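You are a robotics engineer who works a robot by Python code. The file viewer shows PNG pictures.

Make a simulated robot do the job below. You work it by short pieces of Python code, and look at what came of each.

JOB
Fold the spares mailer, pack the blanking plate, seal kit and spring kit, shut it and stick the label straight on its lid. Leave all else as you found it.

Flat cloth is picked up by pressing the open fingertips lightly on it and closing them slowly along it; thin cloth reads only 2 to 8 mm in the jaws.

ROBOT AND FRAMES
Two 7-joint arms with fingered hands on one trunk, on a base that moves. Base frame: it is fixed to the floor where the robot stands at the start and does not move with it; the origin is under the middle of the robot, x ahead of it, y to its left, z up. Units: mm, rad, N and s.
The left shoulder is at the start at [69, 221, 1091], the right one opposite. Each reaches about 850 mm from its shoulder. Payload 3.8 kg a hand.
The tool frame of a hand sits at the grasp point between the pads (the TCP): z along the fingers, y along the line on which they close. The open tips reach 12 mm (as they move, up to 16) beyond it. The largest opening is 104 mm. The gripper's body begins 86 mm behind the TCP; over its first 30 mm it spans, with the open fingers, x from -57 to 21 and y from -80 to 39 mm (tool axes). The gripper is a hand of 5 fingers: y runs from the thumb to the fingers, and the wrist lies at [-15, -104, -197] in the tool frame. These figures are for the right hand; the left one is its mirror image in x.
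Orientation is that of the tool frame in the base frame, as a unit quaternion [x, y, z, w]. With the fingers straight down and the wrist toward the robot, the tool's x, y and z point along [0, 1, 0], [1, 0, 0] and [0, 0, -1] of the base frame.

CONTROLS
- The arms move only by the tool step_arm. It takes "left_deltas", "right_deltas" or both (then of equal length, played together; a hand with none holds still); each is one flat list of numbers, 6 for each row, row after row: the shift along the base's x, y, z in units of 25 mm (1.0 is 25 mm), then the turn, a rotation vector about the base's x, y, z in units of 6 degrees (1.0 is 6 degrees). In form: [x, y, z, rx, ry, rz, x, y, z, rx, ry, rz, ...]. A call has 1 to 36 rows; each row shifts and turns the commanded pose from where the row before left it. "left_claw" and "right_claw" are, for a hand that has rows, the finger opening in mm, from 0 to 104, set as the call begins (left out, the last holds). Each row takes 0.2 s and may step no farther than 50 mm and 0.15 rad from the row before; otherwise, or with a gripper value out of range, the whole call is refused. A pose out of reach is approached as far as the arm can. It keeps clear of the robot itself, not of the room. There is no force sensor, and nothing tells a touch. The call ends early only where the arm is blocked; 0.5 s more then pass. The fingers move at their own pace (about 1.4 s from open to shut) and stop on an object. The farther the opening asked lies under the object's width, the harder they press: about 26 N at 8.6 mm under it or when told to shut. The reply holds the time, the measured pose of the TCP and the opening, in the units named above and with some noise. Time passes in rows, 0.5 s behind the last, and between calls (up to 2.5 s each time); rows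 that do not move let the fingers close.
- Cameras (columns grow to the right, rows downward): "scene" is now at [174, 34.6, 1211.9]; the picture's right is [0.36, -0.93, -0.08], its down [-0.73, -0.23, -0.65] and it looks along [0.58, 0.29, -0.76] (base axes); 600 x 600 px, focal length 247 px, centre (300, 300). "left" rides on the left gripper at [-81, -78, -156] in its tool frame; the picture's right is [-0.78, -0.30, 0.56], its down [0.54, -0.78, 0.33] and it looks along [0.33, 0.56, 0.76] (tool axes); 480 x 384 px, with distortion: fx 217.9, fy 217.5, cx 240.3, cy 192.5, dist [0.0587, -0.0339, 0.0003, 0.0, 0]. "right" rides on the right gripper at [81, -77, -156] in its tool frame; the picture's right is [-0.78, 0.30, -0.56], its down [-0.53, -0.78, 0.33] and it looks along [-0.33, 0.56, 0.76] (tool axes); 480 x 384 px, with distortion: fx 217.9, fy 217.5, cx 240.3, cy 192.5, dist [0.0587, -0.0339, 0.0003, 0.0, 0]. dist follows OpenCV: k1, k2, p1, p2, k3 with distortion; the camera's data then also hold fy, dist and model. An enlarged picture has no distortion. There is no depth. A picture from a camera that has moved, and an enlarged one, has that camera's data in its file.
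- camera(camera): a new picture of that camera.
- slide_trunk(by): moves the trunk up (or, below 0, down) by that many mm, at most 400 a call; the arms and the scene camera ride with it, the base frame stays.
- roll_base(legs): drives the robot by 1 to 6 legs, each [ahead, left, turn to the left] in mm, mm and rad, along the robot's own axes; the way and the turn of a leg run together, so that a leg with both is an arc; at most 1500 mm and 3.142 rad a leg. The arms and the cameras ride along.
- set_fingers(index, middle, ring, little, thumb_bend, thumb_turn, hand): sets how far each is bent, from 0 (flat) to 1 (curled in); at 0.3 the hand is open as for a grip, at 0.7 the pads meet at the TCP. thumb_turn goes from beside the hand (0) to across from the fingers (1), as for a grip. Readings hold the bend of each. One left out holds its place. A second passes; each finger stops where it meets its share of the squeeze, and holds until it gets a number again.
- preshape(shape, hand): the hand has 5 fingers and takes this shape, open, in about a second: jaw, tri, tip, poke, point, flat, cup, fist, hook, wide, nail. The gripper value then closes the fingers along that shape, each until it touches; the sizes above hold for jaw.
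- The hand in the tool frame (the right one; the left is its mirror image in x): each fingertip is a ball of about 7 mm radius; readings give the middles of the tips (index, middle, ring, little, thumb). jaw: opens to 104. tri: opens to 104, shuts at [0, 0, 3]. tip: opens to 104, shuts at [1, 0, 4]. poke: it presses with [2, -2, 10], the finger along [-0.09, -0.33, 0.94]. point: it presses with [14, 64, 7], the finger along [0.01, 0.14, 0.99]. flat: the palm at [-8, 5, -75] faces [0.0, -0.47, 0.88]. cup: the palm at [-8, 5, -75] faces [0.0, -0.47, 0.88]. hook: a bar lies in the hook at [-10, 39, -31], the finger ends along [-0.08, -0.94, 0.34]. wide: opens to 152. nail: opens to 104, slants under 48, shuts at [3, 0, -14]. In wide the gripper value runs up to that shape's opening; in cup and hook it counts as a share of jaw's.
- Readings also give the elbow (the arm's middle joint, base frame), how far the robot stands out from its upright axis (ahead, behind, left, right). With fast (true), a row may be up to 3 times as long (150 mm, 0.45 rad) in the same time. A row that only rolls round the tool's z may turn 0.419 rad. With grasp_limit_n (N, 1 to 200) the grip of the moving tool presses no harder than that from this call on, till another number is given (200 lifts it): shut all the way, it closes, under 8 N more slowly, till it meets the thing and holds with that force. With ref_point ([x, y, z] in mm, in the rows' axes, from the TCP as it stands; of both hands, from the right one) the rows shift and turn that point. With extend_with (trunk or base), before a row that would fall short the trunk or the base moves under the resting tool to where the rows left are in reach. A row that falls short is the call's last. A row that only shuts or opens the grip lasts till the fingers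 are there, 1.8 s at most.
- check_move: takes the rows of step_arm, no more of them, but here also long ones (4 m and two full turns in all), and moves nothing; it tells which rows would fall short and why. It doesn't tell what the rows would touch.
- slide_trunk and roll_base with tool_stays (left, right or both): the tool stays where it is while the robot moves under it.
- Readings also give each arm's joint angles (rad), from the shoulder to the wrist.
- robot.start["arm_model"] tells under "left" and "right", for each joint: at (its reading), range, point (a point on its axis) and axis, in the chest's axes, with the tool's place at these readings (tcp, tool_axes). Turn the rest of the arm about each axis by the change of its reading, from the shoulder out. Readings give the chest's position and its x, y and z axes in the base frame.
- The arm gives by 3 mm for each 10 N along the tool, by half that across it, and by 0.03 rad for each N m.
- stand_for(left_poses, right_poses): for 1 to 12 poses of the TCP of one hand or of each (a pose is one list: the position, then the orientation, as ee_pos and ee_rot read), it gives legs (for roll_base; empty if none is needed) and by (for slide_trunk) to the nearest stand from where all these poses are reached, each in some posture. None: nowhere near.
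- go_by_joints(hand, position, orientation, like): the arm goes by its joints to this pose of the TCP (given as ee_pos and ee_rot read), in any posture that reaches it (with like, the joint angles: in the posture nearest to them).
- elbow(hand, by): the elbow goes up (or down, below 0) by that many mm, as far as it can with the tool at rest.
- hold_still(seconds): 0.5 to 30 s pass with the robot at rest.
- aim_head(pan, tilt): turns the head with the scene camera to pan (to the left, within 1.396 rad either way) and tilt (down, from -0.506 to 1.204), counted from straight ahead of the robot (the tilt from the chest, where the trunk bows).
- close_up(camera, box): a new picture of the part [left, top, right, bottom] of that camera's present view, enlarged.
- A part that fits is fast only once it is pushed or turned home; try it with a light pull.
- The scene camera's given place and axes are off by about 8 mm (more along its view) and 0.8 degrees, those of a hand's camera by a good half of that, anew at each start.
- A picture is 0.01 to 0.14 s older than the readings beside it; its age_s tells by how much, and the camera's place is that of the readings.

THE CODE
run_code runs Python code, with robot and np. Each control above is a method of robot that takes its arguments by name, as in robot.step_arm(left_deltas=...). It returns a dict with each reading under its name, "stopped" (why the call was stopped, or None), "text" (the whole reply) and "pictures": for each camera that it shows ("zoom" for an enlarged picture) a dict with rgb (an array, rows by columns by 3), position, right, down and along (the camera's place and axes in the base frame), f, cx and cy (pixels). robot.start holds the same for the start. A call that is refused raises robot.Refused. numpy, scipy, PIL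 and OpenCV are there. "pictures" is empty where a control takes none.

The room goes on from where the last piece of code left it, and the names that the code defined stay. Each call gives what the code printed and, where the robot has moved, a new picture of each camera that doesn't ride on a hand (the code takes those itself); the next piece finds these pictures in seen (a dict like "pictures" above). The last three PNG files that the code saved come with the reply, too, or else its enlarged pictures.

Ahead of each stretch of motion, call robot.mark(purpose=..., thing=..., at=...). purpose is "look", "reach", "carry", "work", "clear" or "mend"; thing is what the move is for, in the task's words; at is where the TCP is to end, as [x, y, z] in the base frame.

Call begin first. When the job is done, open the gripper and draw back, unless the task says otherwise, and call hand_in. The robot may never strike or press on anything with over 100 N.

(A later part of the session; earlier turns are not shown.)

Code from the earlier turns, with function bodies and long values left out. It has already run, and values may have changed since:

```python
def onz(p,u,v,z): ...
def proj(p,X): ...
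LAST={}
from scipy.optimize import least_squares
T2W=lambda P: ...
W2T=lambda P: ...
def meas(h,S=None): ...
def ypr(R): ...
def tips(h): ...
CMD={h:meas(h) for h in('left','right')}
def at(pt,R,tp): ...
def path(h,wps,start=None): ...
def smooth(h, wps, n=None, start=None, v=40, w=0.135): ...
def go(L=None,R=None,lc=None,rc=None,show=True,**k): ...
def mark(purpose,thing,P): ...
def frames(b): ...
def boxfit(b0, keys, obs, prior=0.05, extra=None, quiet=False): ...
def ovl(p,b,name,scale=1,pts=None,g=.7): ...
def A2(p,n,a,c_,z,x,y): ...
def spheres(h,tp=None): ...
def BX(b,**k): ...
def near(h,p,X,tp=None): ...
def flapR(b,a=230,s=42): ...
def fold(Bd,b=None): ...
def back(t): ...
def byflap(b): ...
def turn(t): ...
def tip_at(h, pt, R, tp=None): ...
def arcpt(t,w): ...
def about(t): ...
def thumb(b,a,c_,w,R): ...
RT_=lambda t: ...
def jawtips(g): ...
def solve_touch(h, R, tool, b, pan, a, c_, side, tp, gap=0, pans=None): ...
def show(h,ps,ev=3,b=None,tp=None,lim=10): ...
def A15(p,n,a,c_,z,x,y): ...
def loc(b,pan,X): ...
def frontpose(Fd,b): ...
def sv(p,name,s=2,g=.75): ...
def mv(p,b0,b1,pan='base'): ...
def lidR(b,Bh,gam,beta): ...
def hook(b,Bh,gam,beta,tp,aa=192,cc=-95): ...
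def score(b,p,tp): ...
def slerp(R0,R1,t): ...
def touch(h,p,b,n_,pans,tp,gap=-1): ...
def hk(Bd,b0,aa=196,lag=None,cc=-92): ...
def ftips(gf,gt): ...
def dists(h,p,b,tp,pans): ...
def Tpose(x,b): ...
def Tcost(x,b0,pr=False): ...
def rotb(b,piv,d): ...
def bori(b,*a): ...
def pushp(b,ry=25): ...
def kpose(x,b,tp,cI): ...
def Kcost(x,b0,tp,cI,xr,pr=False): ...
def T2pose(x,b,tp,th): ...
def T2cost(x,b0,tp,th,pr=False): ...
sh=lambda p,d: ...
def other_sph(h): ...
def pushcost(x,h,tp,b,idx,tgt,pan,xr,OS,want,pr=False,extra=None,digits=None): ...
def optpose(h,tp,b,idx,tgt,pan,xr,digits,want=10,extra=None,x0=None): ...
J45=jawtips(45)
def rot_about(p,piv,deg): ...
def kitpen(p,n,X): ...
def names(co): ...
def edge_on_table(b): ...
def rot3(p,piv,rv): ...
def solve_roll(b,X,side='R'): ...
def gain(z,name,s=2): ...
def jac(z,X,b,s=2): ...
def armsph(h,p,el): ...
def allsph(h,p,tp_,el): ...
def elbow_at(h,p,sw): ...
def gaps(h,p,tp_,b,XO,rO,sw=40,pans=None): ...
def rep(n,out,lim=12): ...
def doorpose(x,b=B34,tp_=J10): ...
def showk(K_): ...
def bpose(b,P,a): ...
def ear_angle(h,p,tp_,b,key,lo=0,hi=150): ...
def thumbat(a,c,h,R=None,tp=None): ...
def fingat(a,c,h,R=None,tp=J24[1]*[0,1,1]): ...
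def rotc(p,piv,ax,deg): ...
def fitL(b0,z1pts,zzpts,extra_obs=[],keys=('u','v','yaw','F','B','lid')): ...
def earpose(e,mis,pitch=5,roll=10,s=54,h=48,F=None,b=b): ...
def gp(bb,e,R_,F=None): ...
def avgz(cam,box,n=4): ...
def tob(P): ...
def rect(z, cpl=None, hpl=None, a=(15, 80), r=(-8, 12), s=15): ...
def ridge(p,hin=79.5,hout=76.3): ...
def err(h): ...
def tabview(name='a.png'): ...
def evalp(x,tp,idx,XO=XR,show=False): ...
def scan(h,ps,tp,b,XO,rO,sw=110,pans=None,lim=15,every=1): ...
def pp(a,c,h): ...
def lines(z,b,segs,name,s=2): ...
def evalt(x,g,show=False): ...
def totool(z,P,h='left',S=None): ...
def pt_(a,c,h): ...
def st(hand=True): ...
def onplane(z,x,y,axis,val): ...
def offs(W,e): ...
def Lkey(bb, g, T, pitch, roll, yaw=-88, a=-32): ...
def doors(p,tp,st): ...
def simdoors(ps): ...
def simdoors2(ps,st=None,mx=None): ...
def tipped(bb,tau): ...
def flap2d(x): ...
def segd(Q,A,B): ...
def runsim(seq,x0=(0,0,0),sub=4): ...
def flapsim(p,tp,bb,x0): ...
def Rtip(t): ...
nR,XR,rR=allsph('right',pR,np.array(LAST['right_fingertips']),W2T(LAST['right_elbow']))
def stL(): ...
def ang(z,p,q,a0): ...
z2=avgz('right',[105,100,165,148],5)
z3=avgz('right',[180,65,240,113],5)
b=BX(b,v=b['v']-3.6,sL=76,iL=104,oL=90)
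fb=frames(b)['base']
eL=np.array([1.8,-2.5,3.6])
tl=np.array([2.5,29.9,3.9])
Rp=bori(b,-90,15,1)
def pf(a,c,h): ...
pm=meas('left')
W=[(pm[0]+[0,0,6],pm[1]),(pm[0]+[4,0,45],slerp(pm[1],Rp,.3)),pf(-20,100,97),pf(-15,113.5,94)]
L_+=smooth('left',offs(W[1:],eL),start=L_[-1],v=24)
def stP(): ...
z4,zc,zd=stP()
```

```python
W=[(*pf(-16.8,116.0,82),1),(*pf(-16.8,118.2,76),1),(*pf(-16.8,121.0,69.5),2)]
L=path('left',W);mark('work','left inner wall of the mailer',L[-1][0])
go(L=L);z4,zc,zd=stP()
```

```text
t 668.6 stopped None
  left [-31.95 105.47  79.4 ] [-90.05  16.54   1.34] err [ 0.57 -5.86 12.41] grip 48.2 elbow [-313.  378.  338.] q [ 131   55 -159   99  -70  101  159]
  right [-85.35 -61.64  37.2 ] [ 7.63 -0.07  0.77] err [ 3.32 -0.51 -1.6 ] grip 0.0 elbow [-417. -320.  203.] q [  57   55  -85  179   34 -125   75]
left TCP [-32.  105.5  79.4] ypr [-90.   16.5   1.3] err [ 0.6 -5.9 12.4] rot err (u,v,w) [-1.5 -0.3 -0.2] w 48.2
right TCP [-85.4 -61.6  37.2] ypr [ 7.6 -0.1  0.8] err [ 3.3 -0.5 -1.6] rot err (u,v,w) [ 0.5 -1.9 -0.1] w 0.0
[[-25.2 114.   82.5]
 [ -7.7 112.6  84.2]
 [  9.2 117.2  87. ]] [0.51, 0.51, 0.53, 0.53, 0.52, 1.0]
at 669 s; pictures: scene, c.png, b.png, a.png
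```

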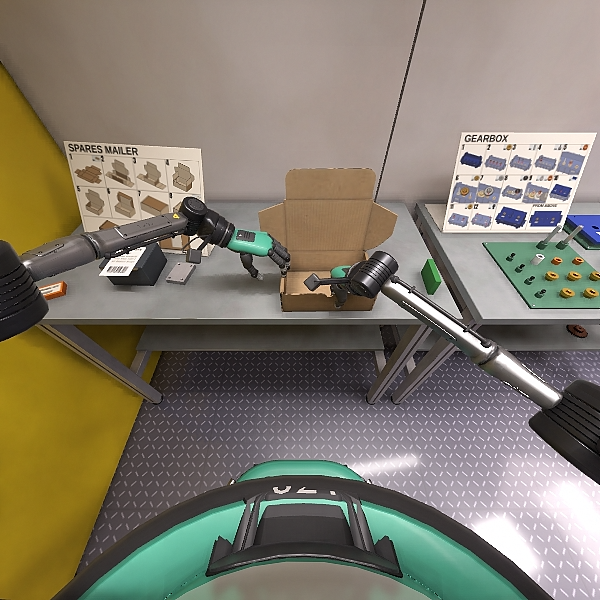

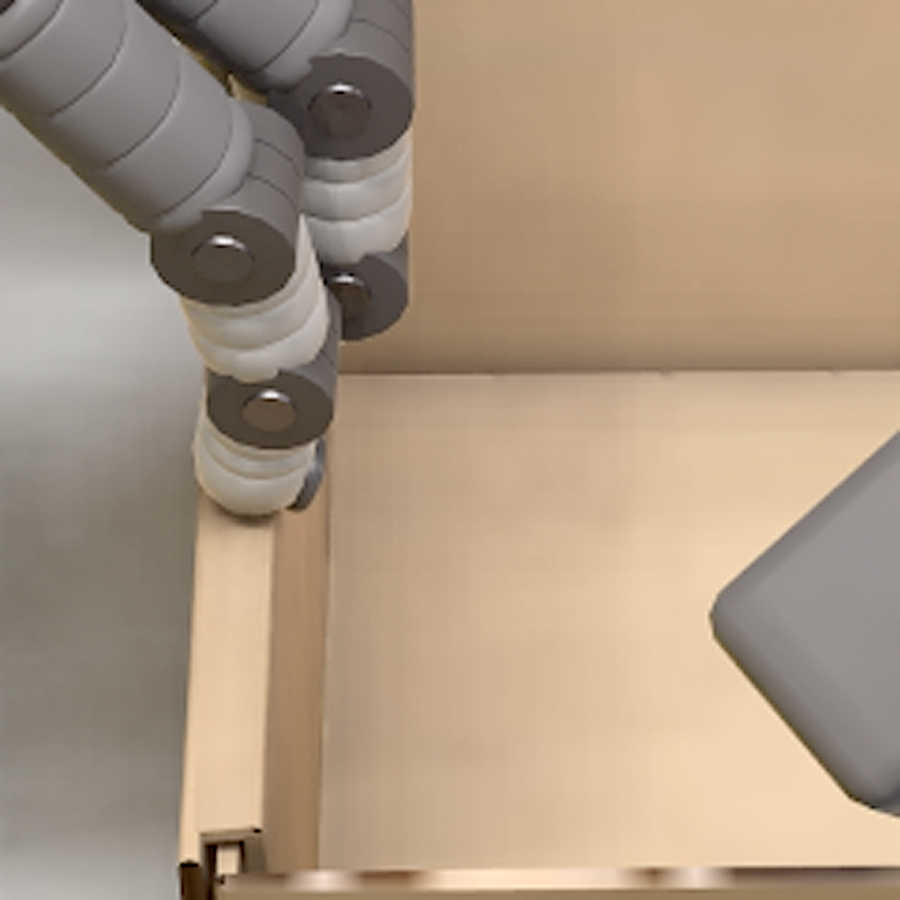

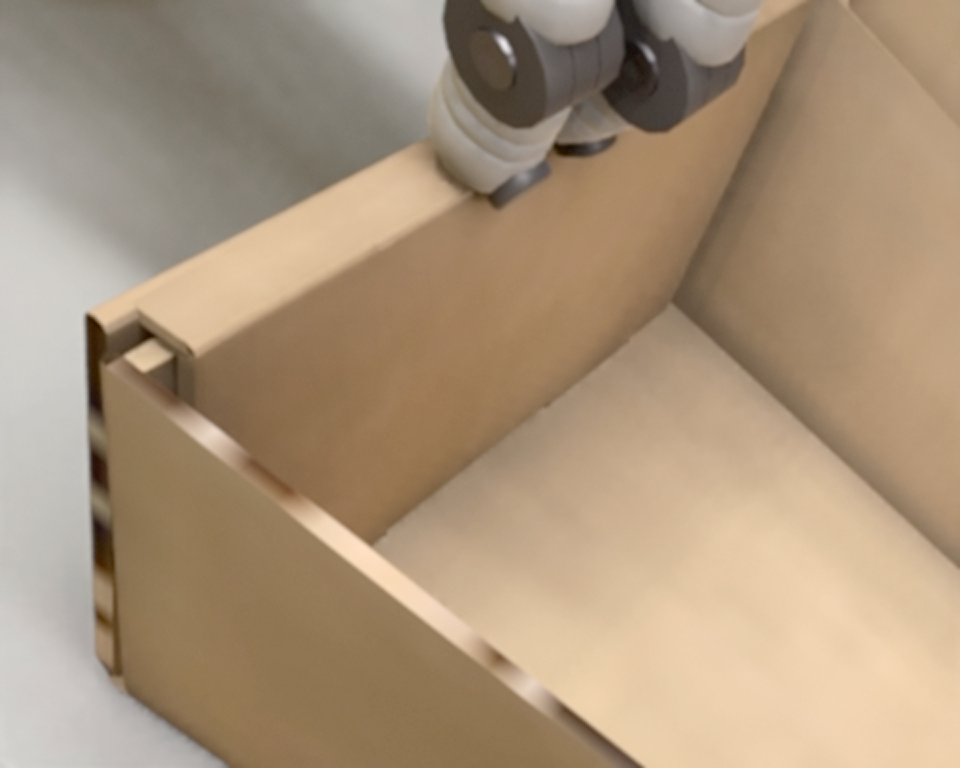

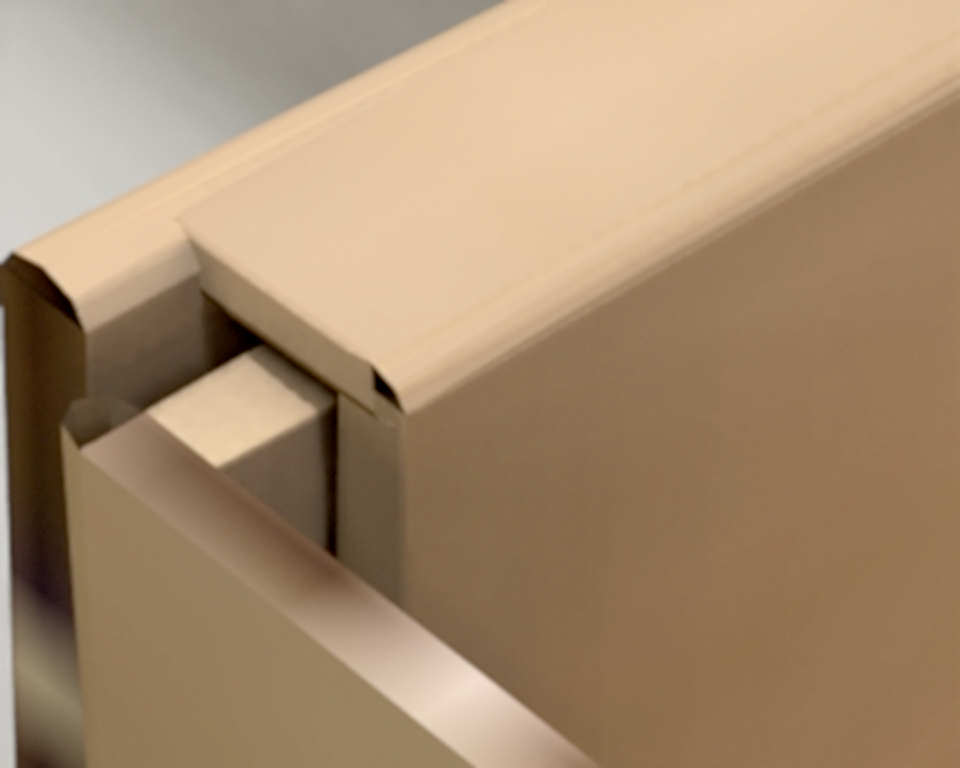

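```python
W=[(*pf(-16.6,123.6,60.0),3)]
L=path('left',W);mark('work','left inner wall of the mailer',L[-1][0])
go(L=L);z4,zc,zd=stP()
```

```text
t 669.7 stopped None
  left [-29.78 108.11  77.  ] [-90.22  17.54   1.79] err [ 2.55 -5.83 19.51] grip 46.9 elbow [-315.  374.  334.] q [ 129   54 -158   96  -68  102  156]
  right [-87.3  -60.87  36.9 ] [ 7.57 -0.17  0.71] err [ 1.37  0.26 -1.9 ] grip 0.0 elbow [-418. -323.  202.] q [  57   55  -85  179   34 -124   75]
left TCP [-29.8 108.1  77. ] ypr [-90.2  17.5   1.8] err [ 2.6 -5.8 19.5] rot err (u,v,w) [-2.5 -0.8 -0.2] w 46.9
right TCP [-87.3 -60.9  36.9] ypr [ 7.6 -0.2  0.7] err [ 1.4  0.3 -1.9] rot err (u,v,w) [ 0.4 -1.8 -0.1] w 0.0
[[-22.8 117.4  80.2]
 [ -6.1 115.5  81.9]
 [ 11.3 120.   85.3]] [0.52, 0.51, 0.53, 0.53, 0.52, 1.0]
at 670 s; pictures: scene, c.png, b.png, a.png
```

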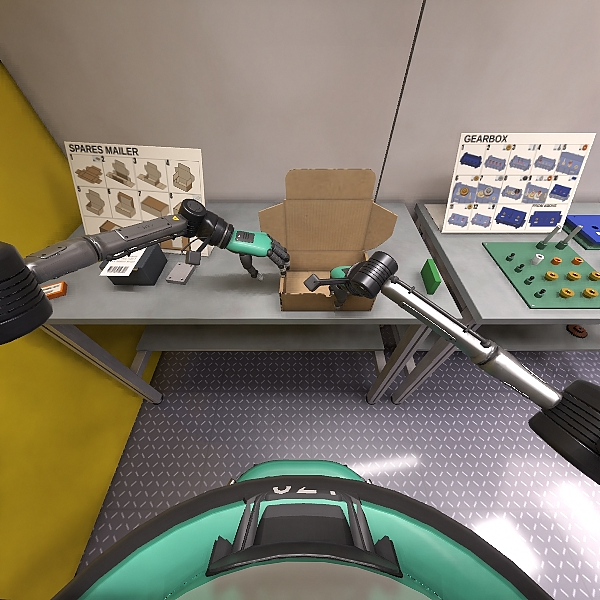

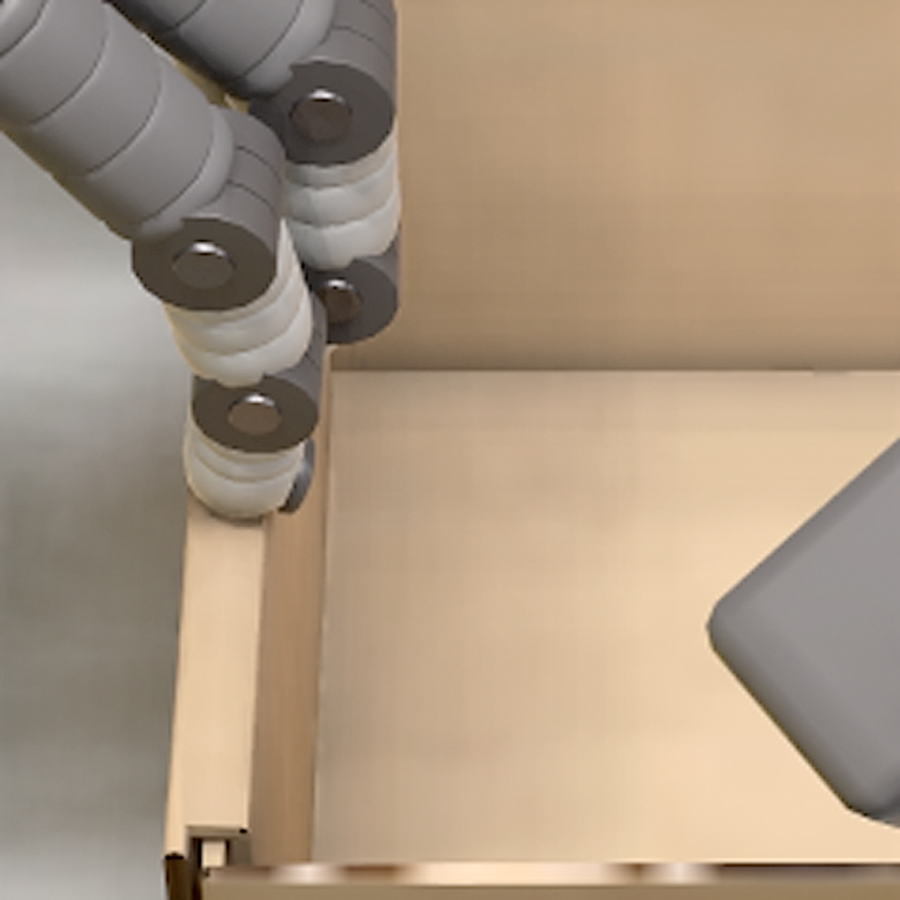

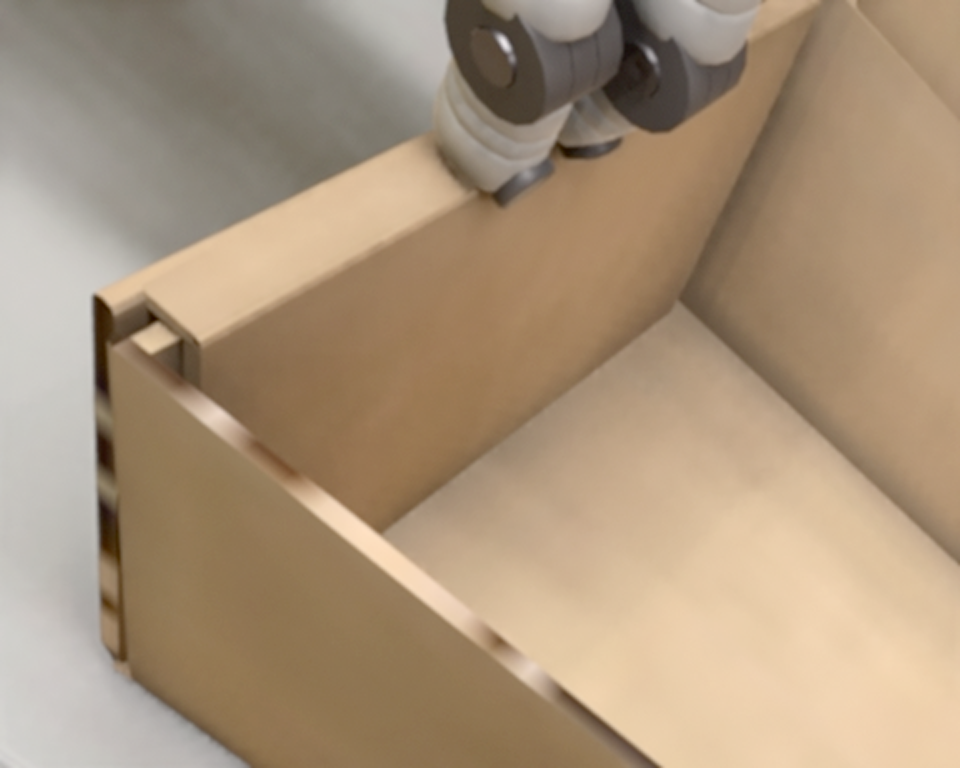

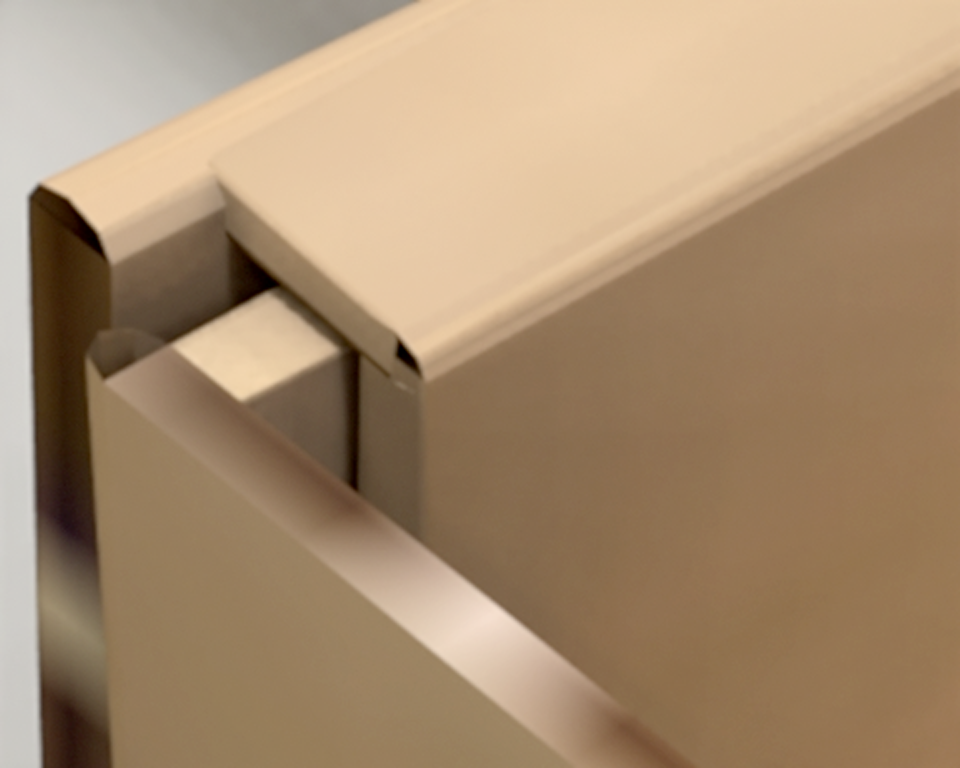

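```python
W=[(*pf(-16.0,118.5,80),2),(*pf(-16.0,122,125),2)]
L=path('left',W);mark('clear','left wall of the mailer',L[-1][0])
go(L=L);z4,zc,zd=stP()
```

```text
t 671.7 stopped None
  left [-30.3  109.98 126.  ] [-89.88  15.42   0.91] err [ 1.42 -2.36  3.51] grip 45.3 elbow [-309.  390.  364.] q [ 142   59 -164  108  -70  102  169]
  right [-86.07 -60.66  37.4 ] [ 7.73 -0.32  0.74] err [ 2.6   0.47 -1.4 ] grip 0.0 elbow [-417. -322.  202.] q [  57   55  -85  180   34 -125   75]
left TCP [-30.3 110.  126. ] ypr [-89.9  15.4   0.9] err [ 1.4 -2.4  3.5] rot err (u,v,w) [-0.4  0.1 -0.1] w 45.3
right TCP [-86.1 -60.7  37.4] ypr [ 7.7 -0.3  0.7] err [ 2.6  0.5 -1.4] rot err (u,v,w) [ 0.5 -1.6  0. ] w 0.0
[[-22.8 121.  128.2]
 [ -5.5 120.2 128.4]
 [ 11.  121.6 132.9]] [0.53, 0.53, 0.53, 0.53, 0.52, 1.0]
at 672 s; pictures: scene, c.png, b.png, a.png
```

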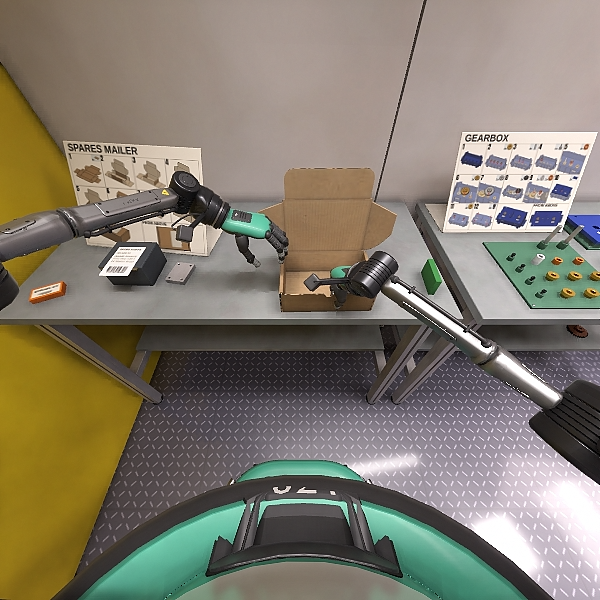

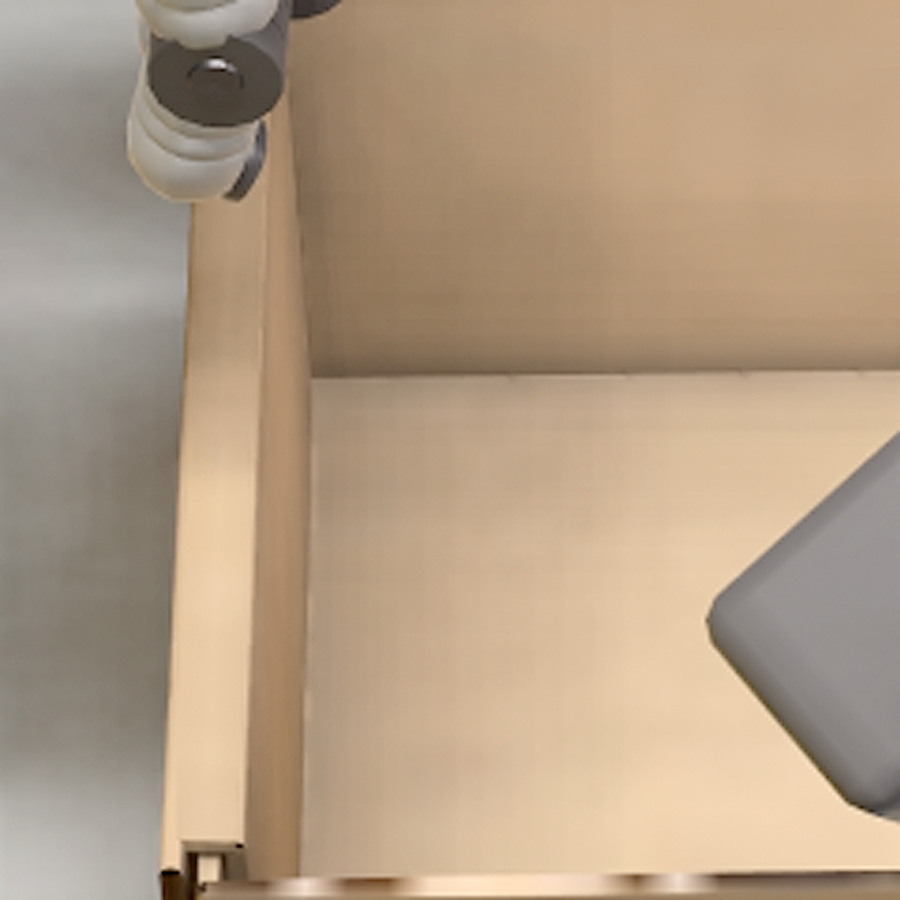

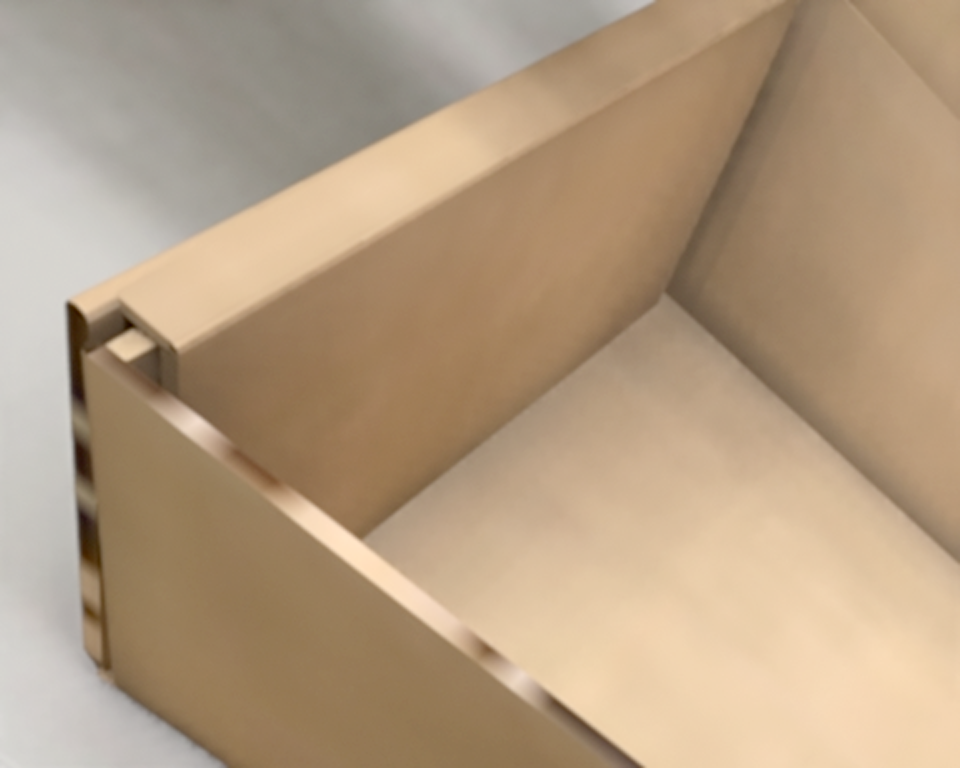

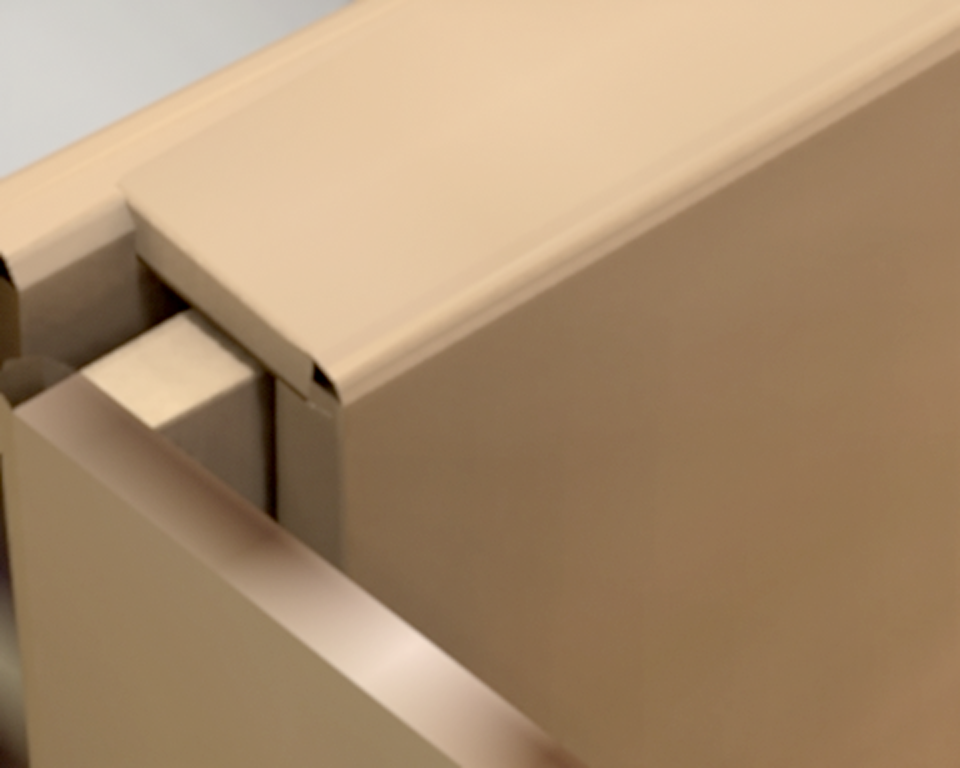

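```python
zP=avgz('scene',[90,225,210,305],4);gain(zP,'a.png')
zS=avgz('scene',[15,265,85,320],4);gain(zS,'b.png')
zK=avgz('scene',[400,245,460,305],4);gain(zK,'c.png')
print({k:v for k,v in LAST.items() if k not in('text','pictures')})
```

```text
{'stopped': None, 't': 671.7, 'left_ee_pos': [600.8, 57.9, 975.5], 'left_ee_rot': [0.977, 0.165, 0.03, 0.131], 'left_grip_width': 45.3, 'left_shape': 'wide', 'left_bend': [0.53, 0.53, 0.53, 0.53, 0.52, 1.0], 'left_fingertips': [[-5.6, 28.5, 3.9], [11.7, 29.3, 4.2], [28.2, 29.1, -0.2], [42.2, 32.5, -12.7], [-0.5, -31.0, 3.2]], 'left_joint angles': [1.417, 0.593, -1.635, 1.082, -0.696, 1.021, 1.691], 'left_elbow': [245.9, 232.2, 1213.1], 'right_ee_pos': [603.4, -121.6, 886.9], 'right_ee_rot': [0.525, 0.851, 0.001, -0.007], 'right_grip_width': 0.0, 'right_shape': 'jaw', 'right_bend': [0.71, 0.72, 0.72, 0.72, 0.68, 1.0], 'right_fingertips': [[5.8, 1.8, 4.0], [-11.9, 0.7, 0.5], [-28.6, 0.2, 0.7], [-42.6, -0.6, -13.1], [1.3, -11.2, 3.2]], 'right_joint angles': [0.574, 0.546, -0.846, 1.798, 0.342, -1.25, 0.752], 'right_elbow': [374.9, -476.7, 1051.9], 'trunk travel left (down, up)': [-338.0, 119.0], 'robot x, y, heading': [97.8, -198.9, 0.328], 'stands out': [619.0, 369.0, 426.0, 431.0], 'chest position': [81.5, -203.6, 1266.1], 'chest axes': [[0.9459, 0.3222, -0.0388], [-0.3224, 0.9466, -0.0001], [0.0367, 0.0126, 0.9992]], 'head pan, tilt': [-0.002, 0.852], 'arm_model': {'left': {'at': [-0.09948, 0.90356, 1.13307, 2.17259, 1.30149, -1.8319, -0.01798], 'range': [[-1.15192, 2.96706], [-0.40143, 2.56563], [-2.56563, 2.56563], [0.03491, 2.51327], [-2.86234, 2.86234], [-2.00713, 2.00713], [-3.00197, 3.00197]], 'point': [[39.7, 151.9, 0.2], [39.7, 220.9, 0.2], [34.3, 289.8, -53.7], [36.3, 466.9, -159.9], [89.3, 497.3, -69.5], [187.6, 501.1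, 130.7], [229.0, 501.1, 94.5]], 'axis': [[0.0, -1.0, -0.0001], [0.9951, 0.0, -0.0991], [0.0613, -0.7856, 0.6157], [0.8683, -0.2622, -0.4211], [-0.4405, -0.0172, -0.8976], [0.0111, -0.9998, 0.0137], [-0.7535, 0.0006, 0.6574]], 'slides': [False, False, False, False, False, False, False], 'tcp': [330.4, 486.0, -40.8], 'tool_axes': [[0.0007, 1.0, -0.0002], [0.9785, -0.0006, 0.2062], [0.2062, -0.0003, -0.9785]]}, 'right': {'at': [1.78146, 0.15167, -1.20079, 1.85319, -2.15147, 1.94116, -1.67377], 'range': [[-1.15192, 2.96706], [-0.40143, 2.56563], [-2.56563, 2.56563], [0.03491, 2.51327], [-2.86234, 2.86234], [-2.00713, 2.00713], [-3.00197, 3.00197]], 'point': [[39.7, -152.2, 0.2], [39.7, -221.3, 0.2], [124.4, -234.5, 18.3], [323.8, -238.1, 71.9], [329.8, -137.5, 113.6], [283.0, 69.3, 182.8], [324.4, 69.3, 146.6]], 'axis': [[0.0, -1.0, -0.0001], [0.2093, 0.0001, -0.9778], [0.9666, -0.1512, 0.2069], [-0.2486, -0.3576, 0.9002], [-0.2098, 0.9272, 0.3104], [-0.6543, 0.1028, -0.7492], [0.7532, 0.0003, -0.6578]], 'slides': [False, False, False, False, False, False, False], 'tcp': [425.8, 84.3, 11.3], 'tool_axes': [[-0.0002, 1.0, 0.0002], [0.9786, 0.0001, 0.2057], [0.2057, 0.0003, -0.9786]]}}, "left joints allow a turn about the tool's z of": [0.698, -0.873], "right joints allow a turn about the tool's z of": [1.396, -2.618], 'stopped in row 9 (right hand)': 'the arm was blocked; the commanded pose is now the measured one', 'stopped in row 6 (left hand)': 'the arm was blocked; the commanded pose is now the measured one', 'left hand out of reach, approached as far as the arm can': "row 3 (row 3: the arm would meet the robot's body; short by 4.0 mm and 0.0 rad)", 'right hand out of reach, approached as far as the arm can': 'row 7 (row 7: joint 7 at its end (1 is at the shoulder); short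 by 3.0 mm and 0.052 rad)', 'cut short': 'leg 1', 'stopped in row 3 (right hand)': 'the arm was blocked; the commanded pose is now the measured one'}
at 672 s; pictures: a.png, b.png, c.png
```

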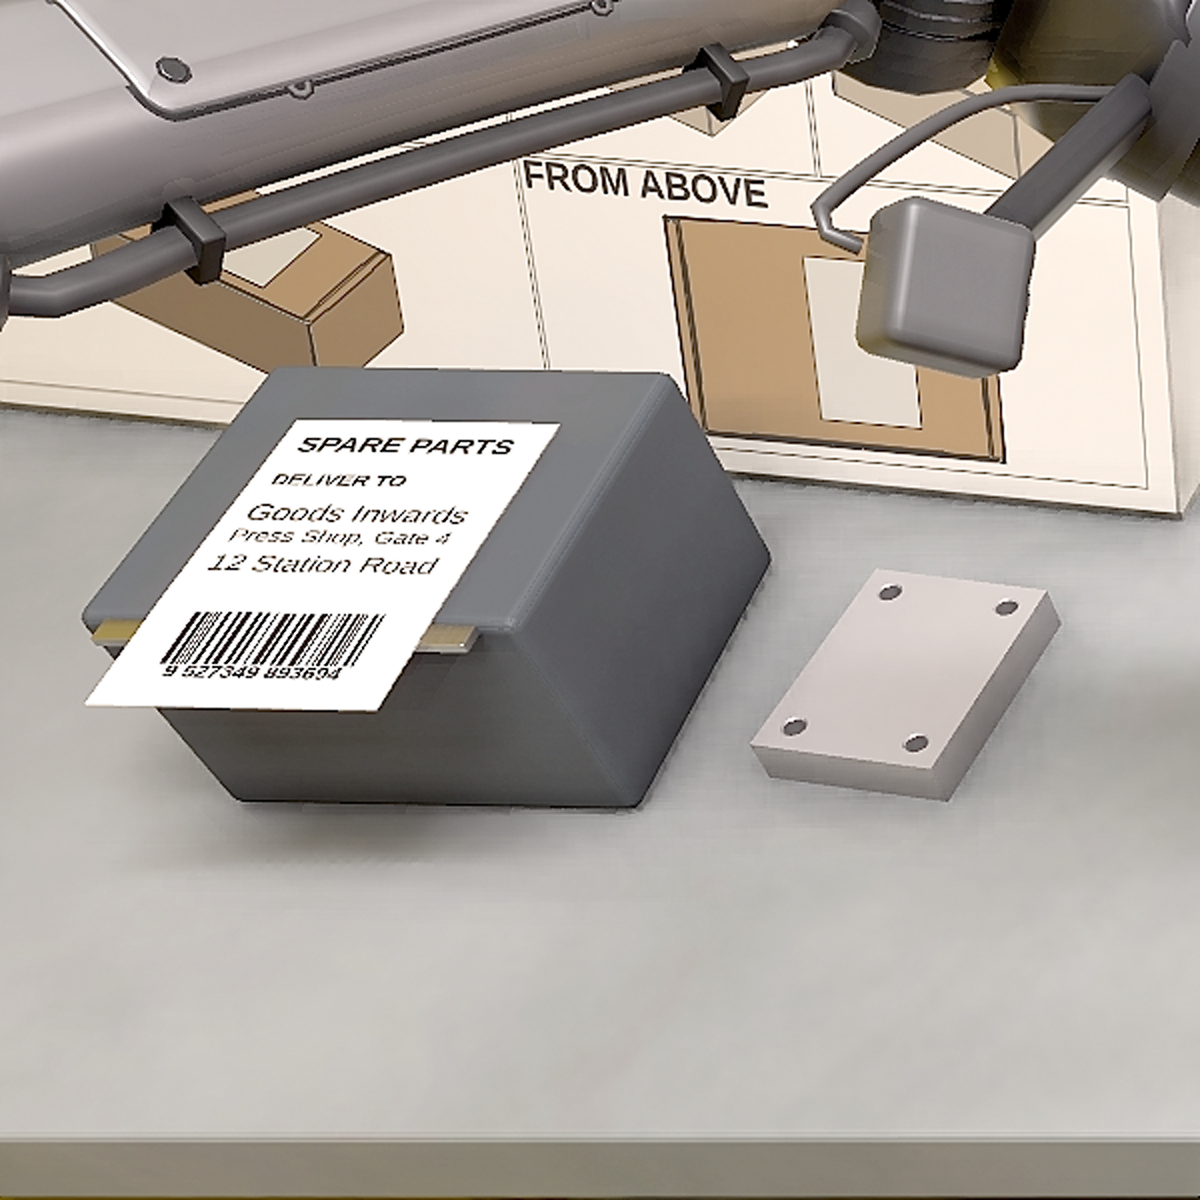

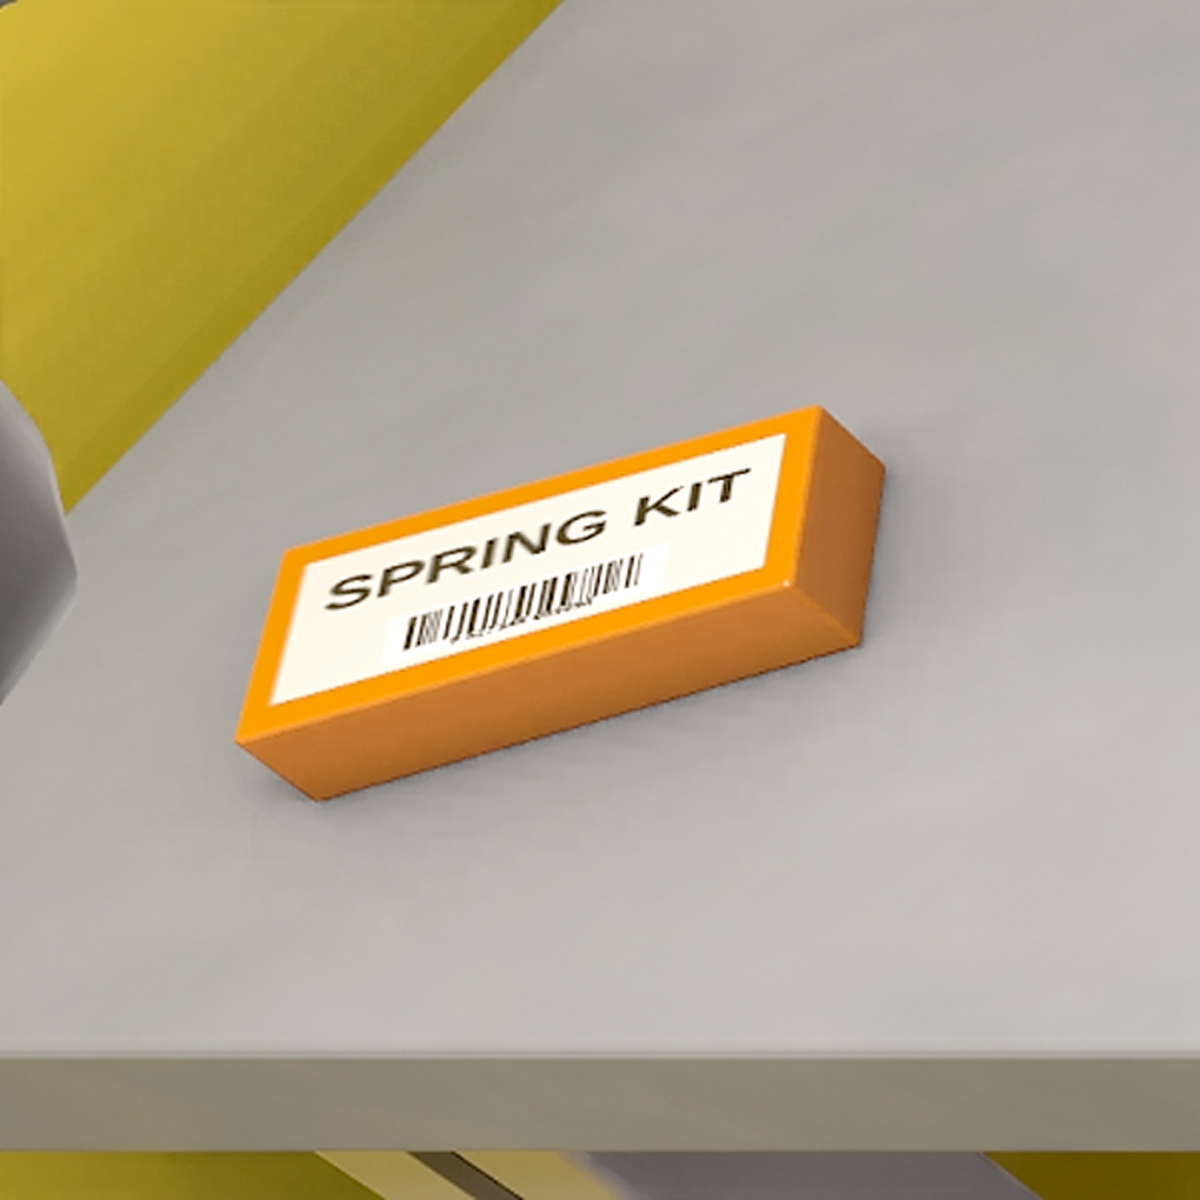

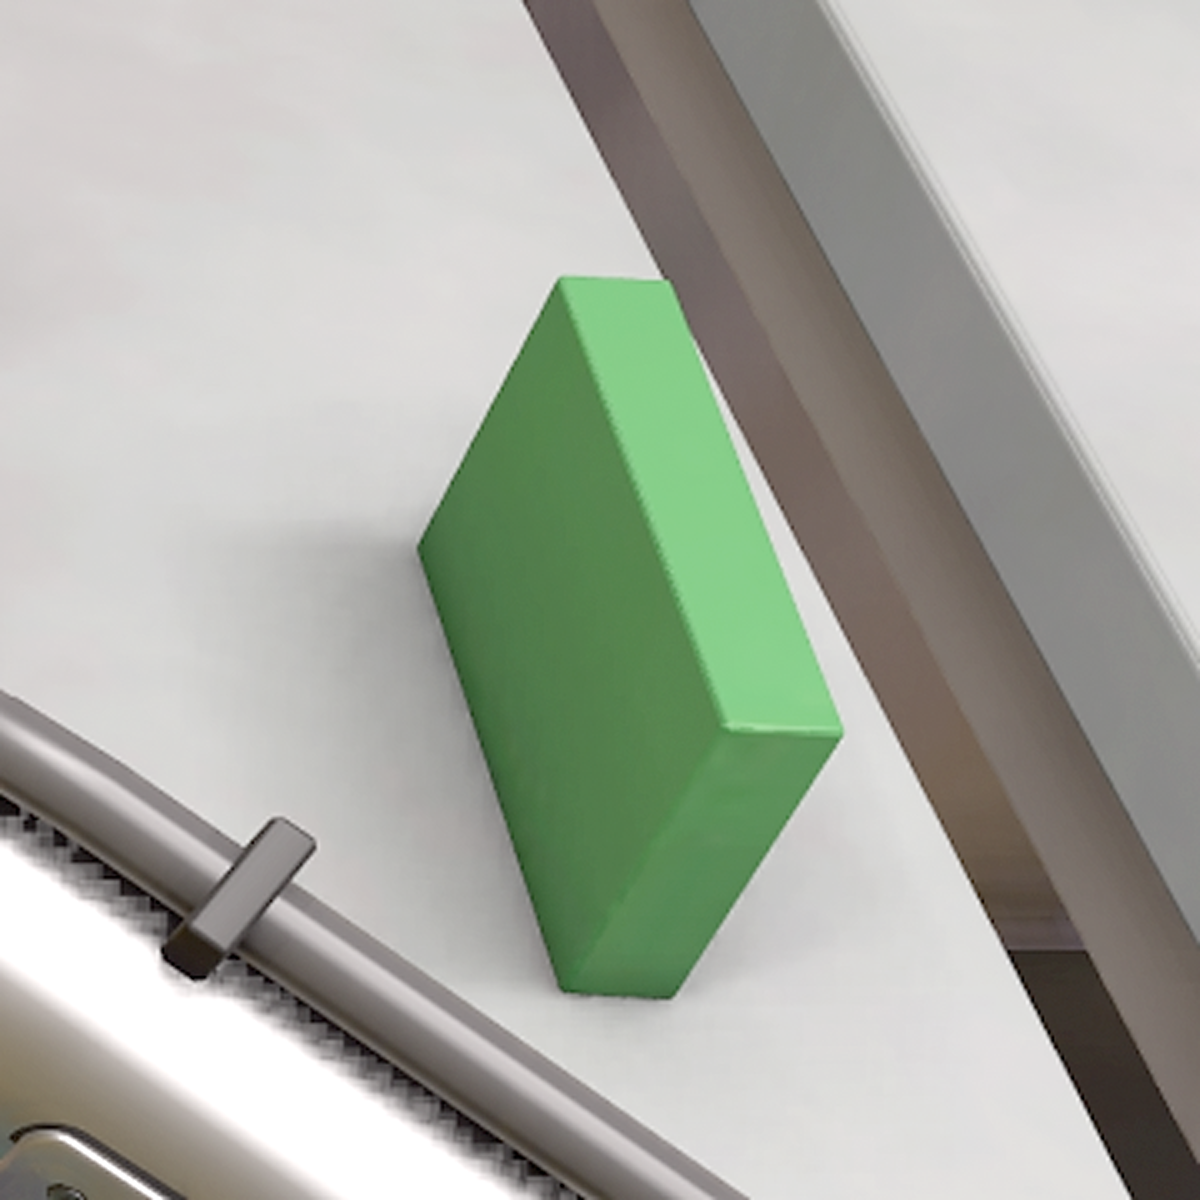

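```python
def cuboid(obs,x0):
    # obs: (pic, sa, sb, top, x2, y2); x0=(u,v,yaw,La,Lb,H)
    def P(x,sa,sb,t):
        c_,s_=np.cos(np.radians(x[2])),np.sin(np.radians(x[2]));a=sa*x[3]/2;bb=sb*x[4]/2
        return np.array([x[0]+a*c_-bb*s_,x[1]+a*s_+bb*c_,t*x[5]])
    f=lambda x:np.concatenate([proj(p,T2W(P(x,sa,sb,t)))[0]-[X/2,Y/2] for p,sa,sb,t,X,Y in obs])
    s=least_squares(f,x0);print(s.x.round(1),'res',np.abs(s.fun).max().round(1));return s.x
PL=cuboid([(zP,1,1,1,876,569),(zP,1,-1,1,1046,589),(zP,-1,-1,1,934,768),(zP,-1,1,1,751,745),(zP,-1,1,0,770,778),(zP,-1,-1,0,949,801),(zP,1,-1,0,1061,622)],[50,390,-8,75,58,13])
DP=cuboid([(zP,1,1,1,274,365),(zP,1,-1,1,675,372),(zP,-1,-1,1,513,630),(zP,-1,1,1,80,617),(zP,-1,1,0,239,801),(zP,-1,-1,0,641,809),(zP,1,-1,0,774,562)],[50,510,0,110,115,76])
SK=cuboid([(zS,1,1,1,821,404),(zS,1,-1,1,787,586),(zS,-1,-1,1,236,742),(zS,-1,1,1,285,551),(zS,-1,-1,0,318,800),(zS,1,-1,0,861,644),(zS,1,1,0,886,468)],[-35,740,-63,72,42,20])
SE=cuboid([(zK,1,1,1,561,276),(zK,1,-1,1,671,280),(zK,-1,-1,1,844,735),(zK,-1,1,1,724,730),(zK,-1,1,0,563,993),(zK,-1,-1,0,674,999),(zK,1,1,0,417,549)],[18,-338,0,91,15,53])
for x,y in [(295,420),(559,422),(381,710),(84,706)]: print(W2T(onz(zP,x/2,y/2,T2W([0,0,DP[5]+.5])[2])).round(1))
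zz=avgz('scene',[240,150,420,330],4);gain(zz,'a.png');ovl(zz,b,'b.png',2)
```

```text
[ 48.3 391.5  -9.3  76.4  56.2  13.7] res 0.7
[ 57.5 516.8  -1.6 107.6 118.7  73.1] res 2.1
[-29.3 740.1 -64.   74.6  44.3  15.4] res 1.2
[  13.9 -337.3   -4.6   89.5   15.4   54.1] res 1.0
[ 87.6 557.2  73.6]
[ 86.8 480.3  73.6]
[-30.  480.2  73.6]
[-28.6 558.2  73.6]
at 672 s; pictures: a.png, b.png
```

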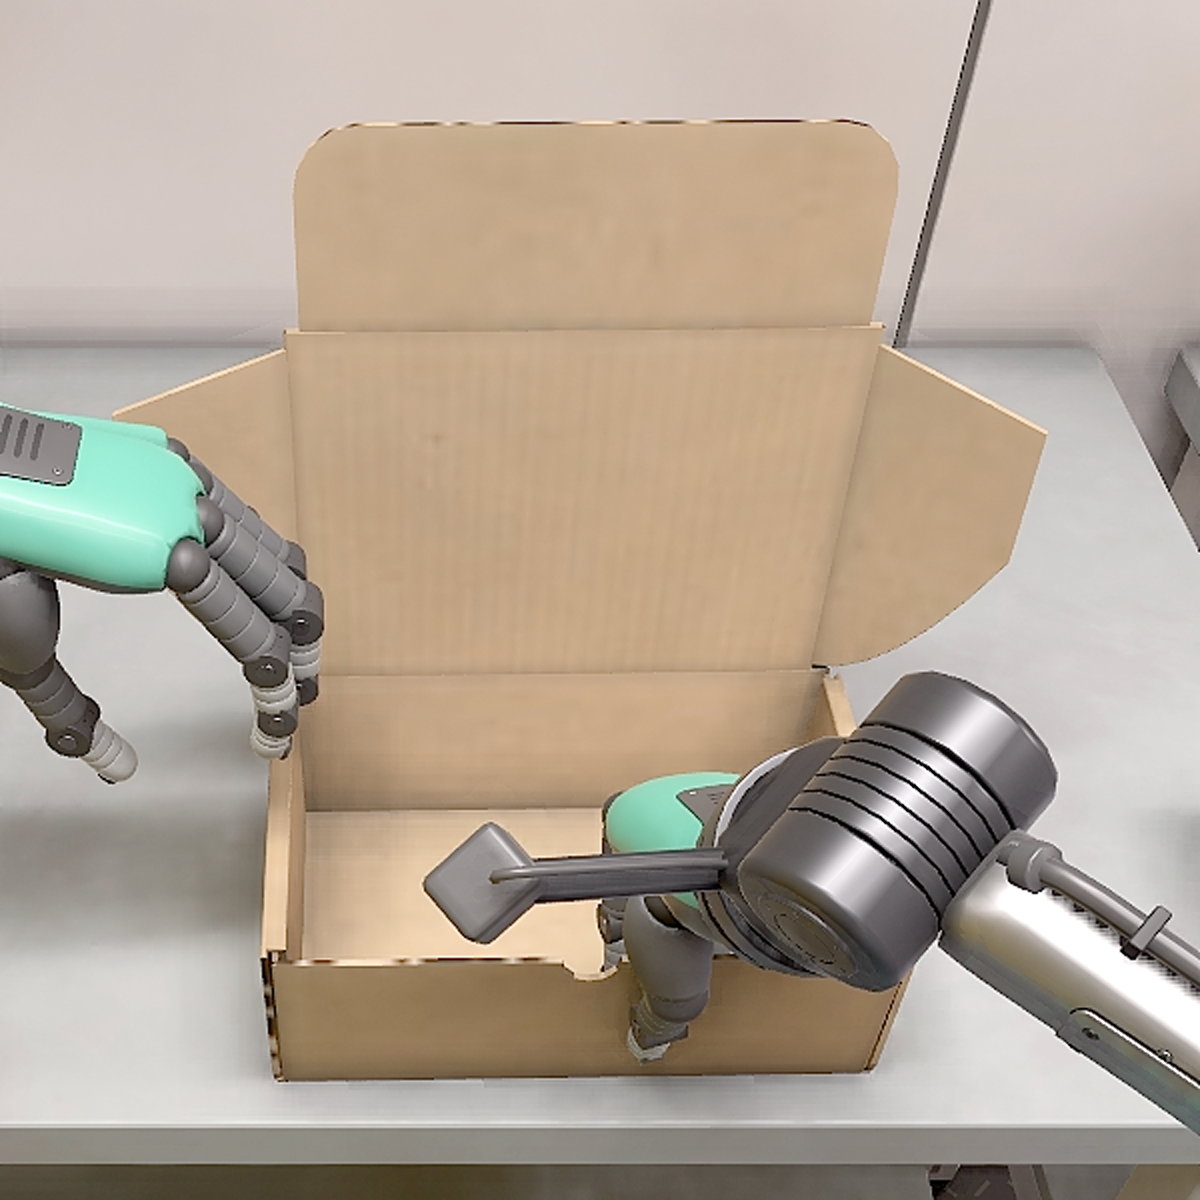

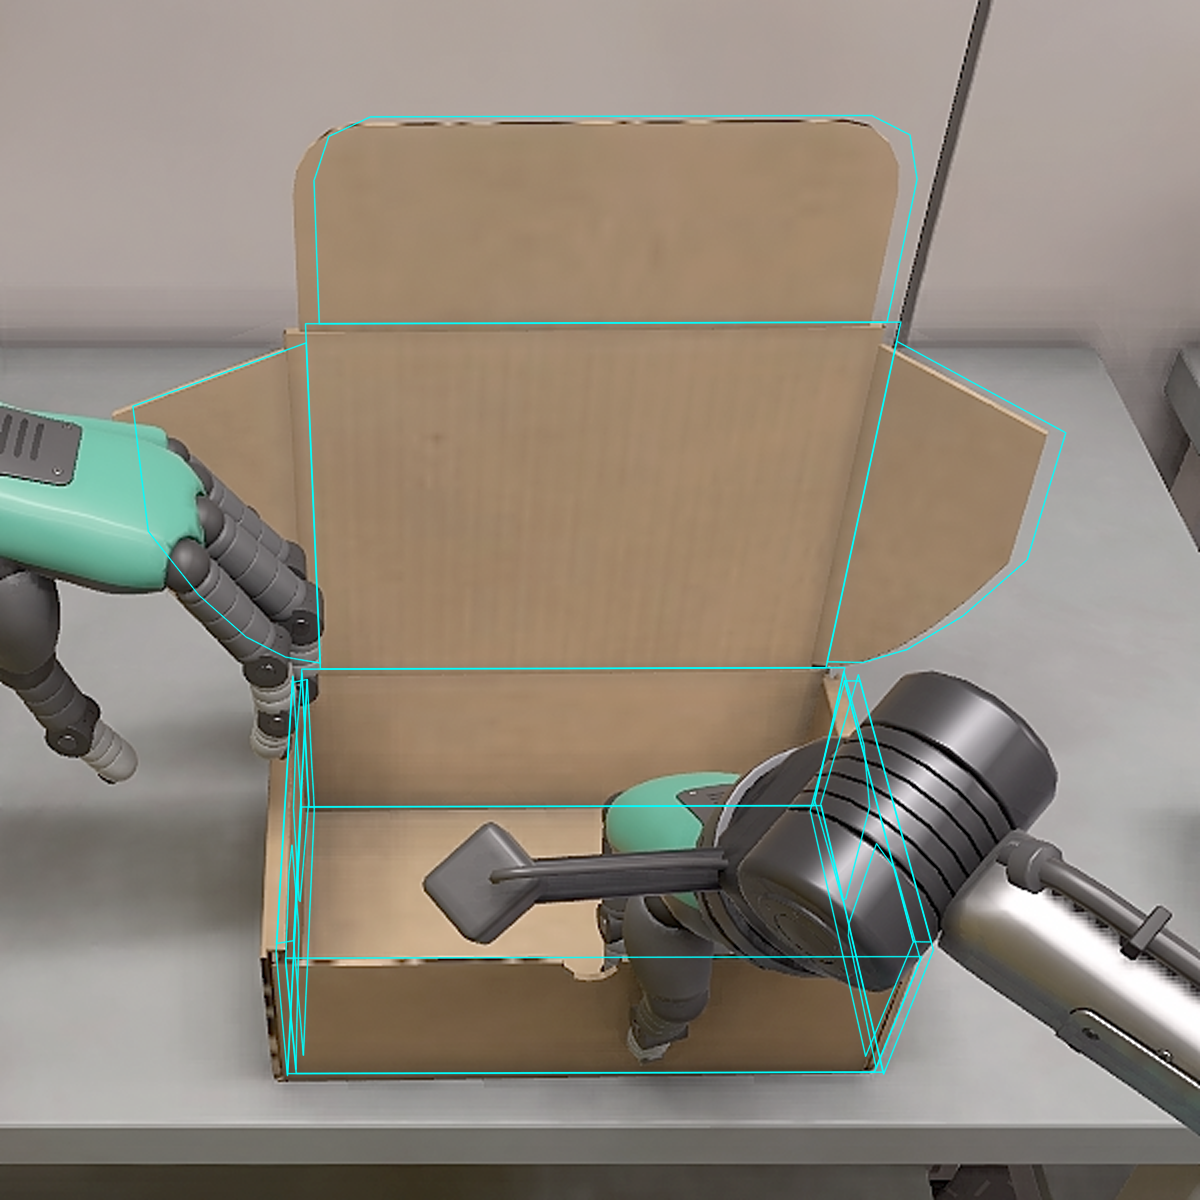

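```python
o=[]
A2(zz,'lid',299,107.5,0,286,332);A2(zz,'lid',299,-107.5,0,884,326)
A2(zz,'dR',268,-173.5,0,1046,433);A2(zz,'dL',268,173.5,0,114,414)
A2(zz,'oL',-77,119,-1.3,277,1081);A2(zz,'oR',-77,-119,-1.3,875,1071)
A2(zz,'oL',-77,194.5,0,266,952)
A2(zz,'F',-151,115.5,0,279,964)
b.update(sL=90,iL=90,oR=90,eFL=90,eBL=90)
b=boxfit(b,['u','v','yaw','F','B','dL','dR'],o)
ovl(zz,b,'b.png',2)
zI=avgz('scene',[60,135,210,255],4);gain(zI,'a.png')
```

```text
{'u': -12.4, 'v': -34.5, 'yaw': 1.3, 'F': 86.8, 'B': 86.1, 'dL': -1.5, 'dR': 19.6}
res [0.1 0.7 1.5 0.2 1.  1.4 2.1 1.5]
at 672 s; pictures: b.png, a.png
```

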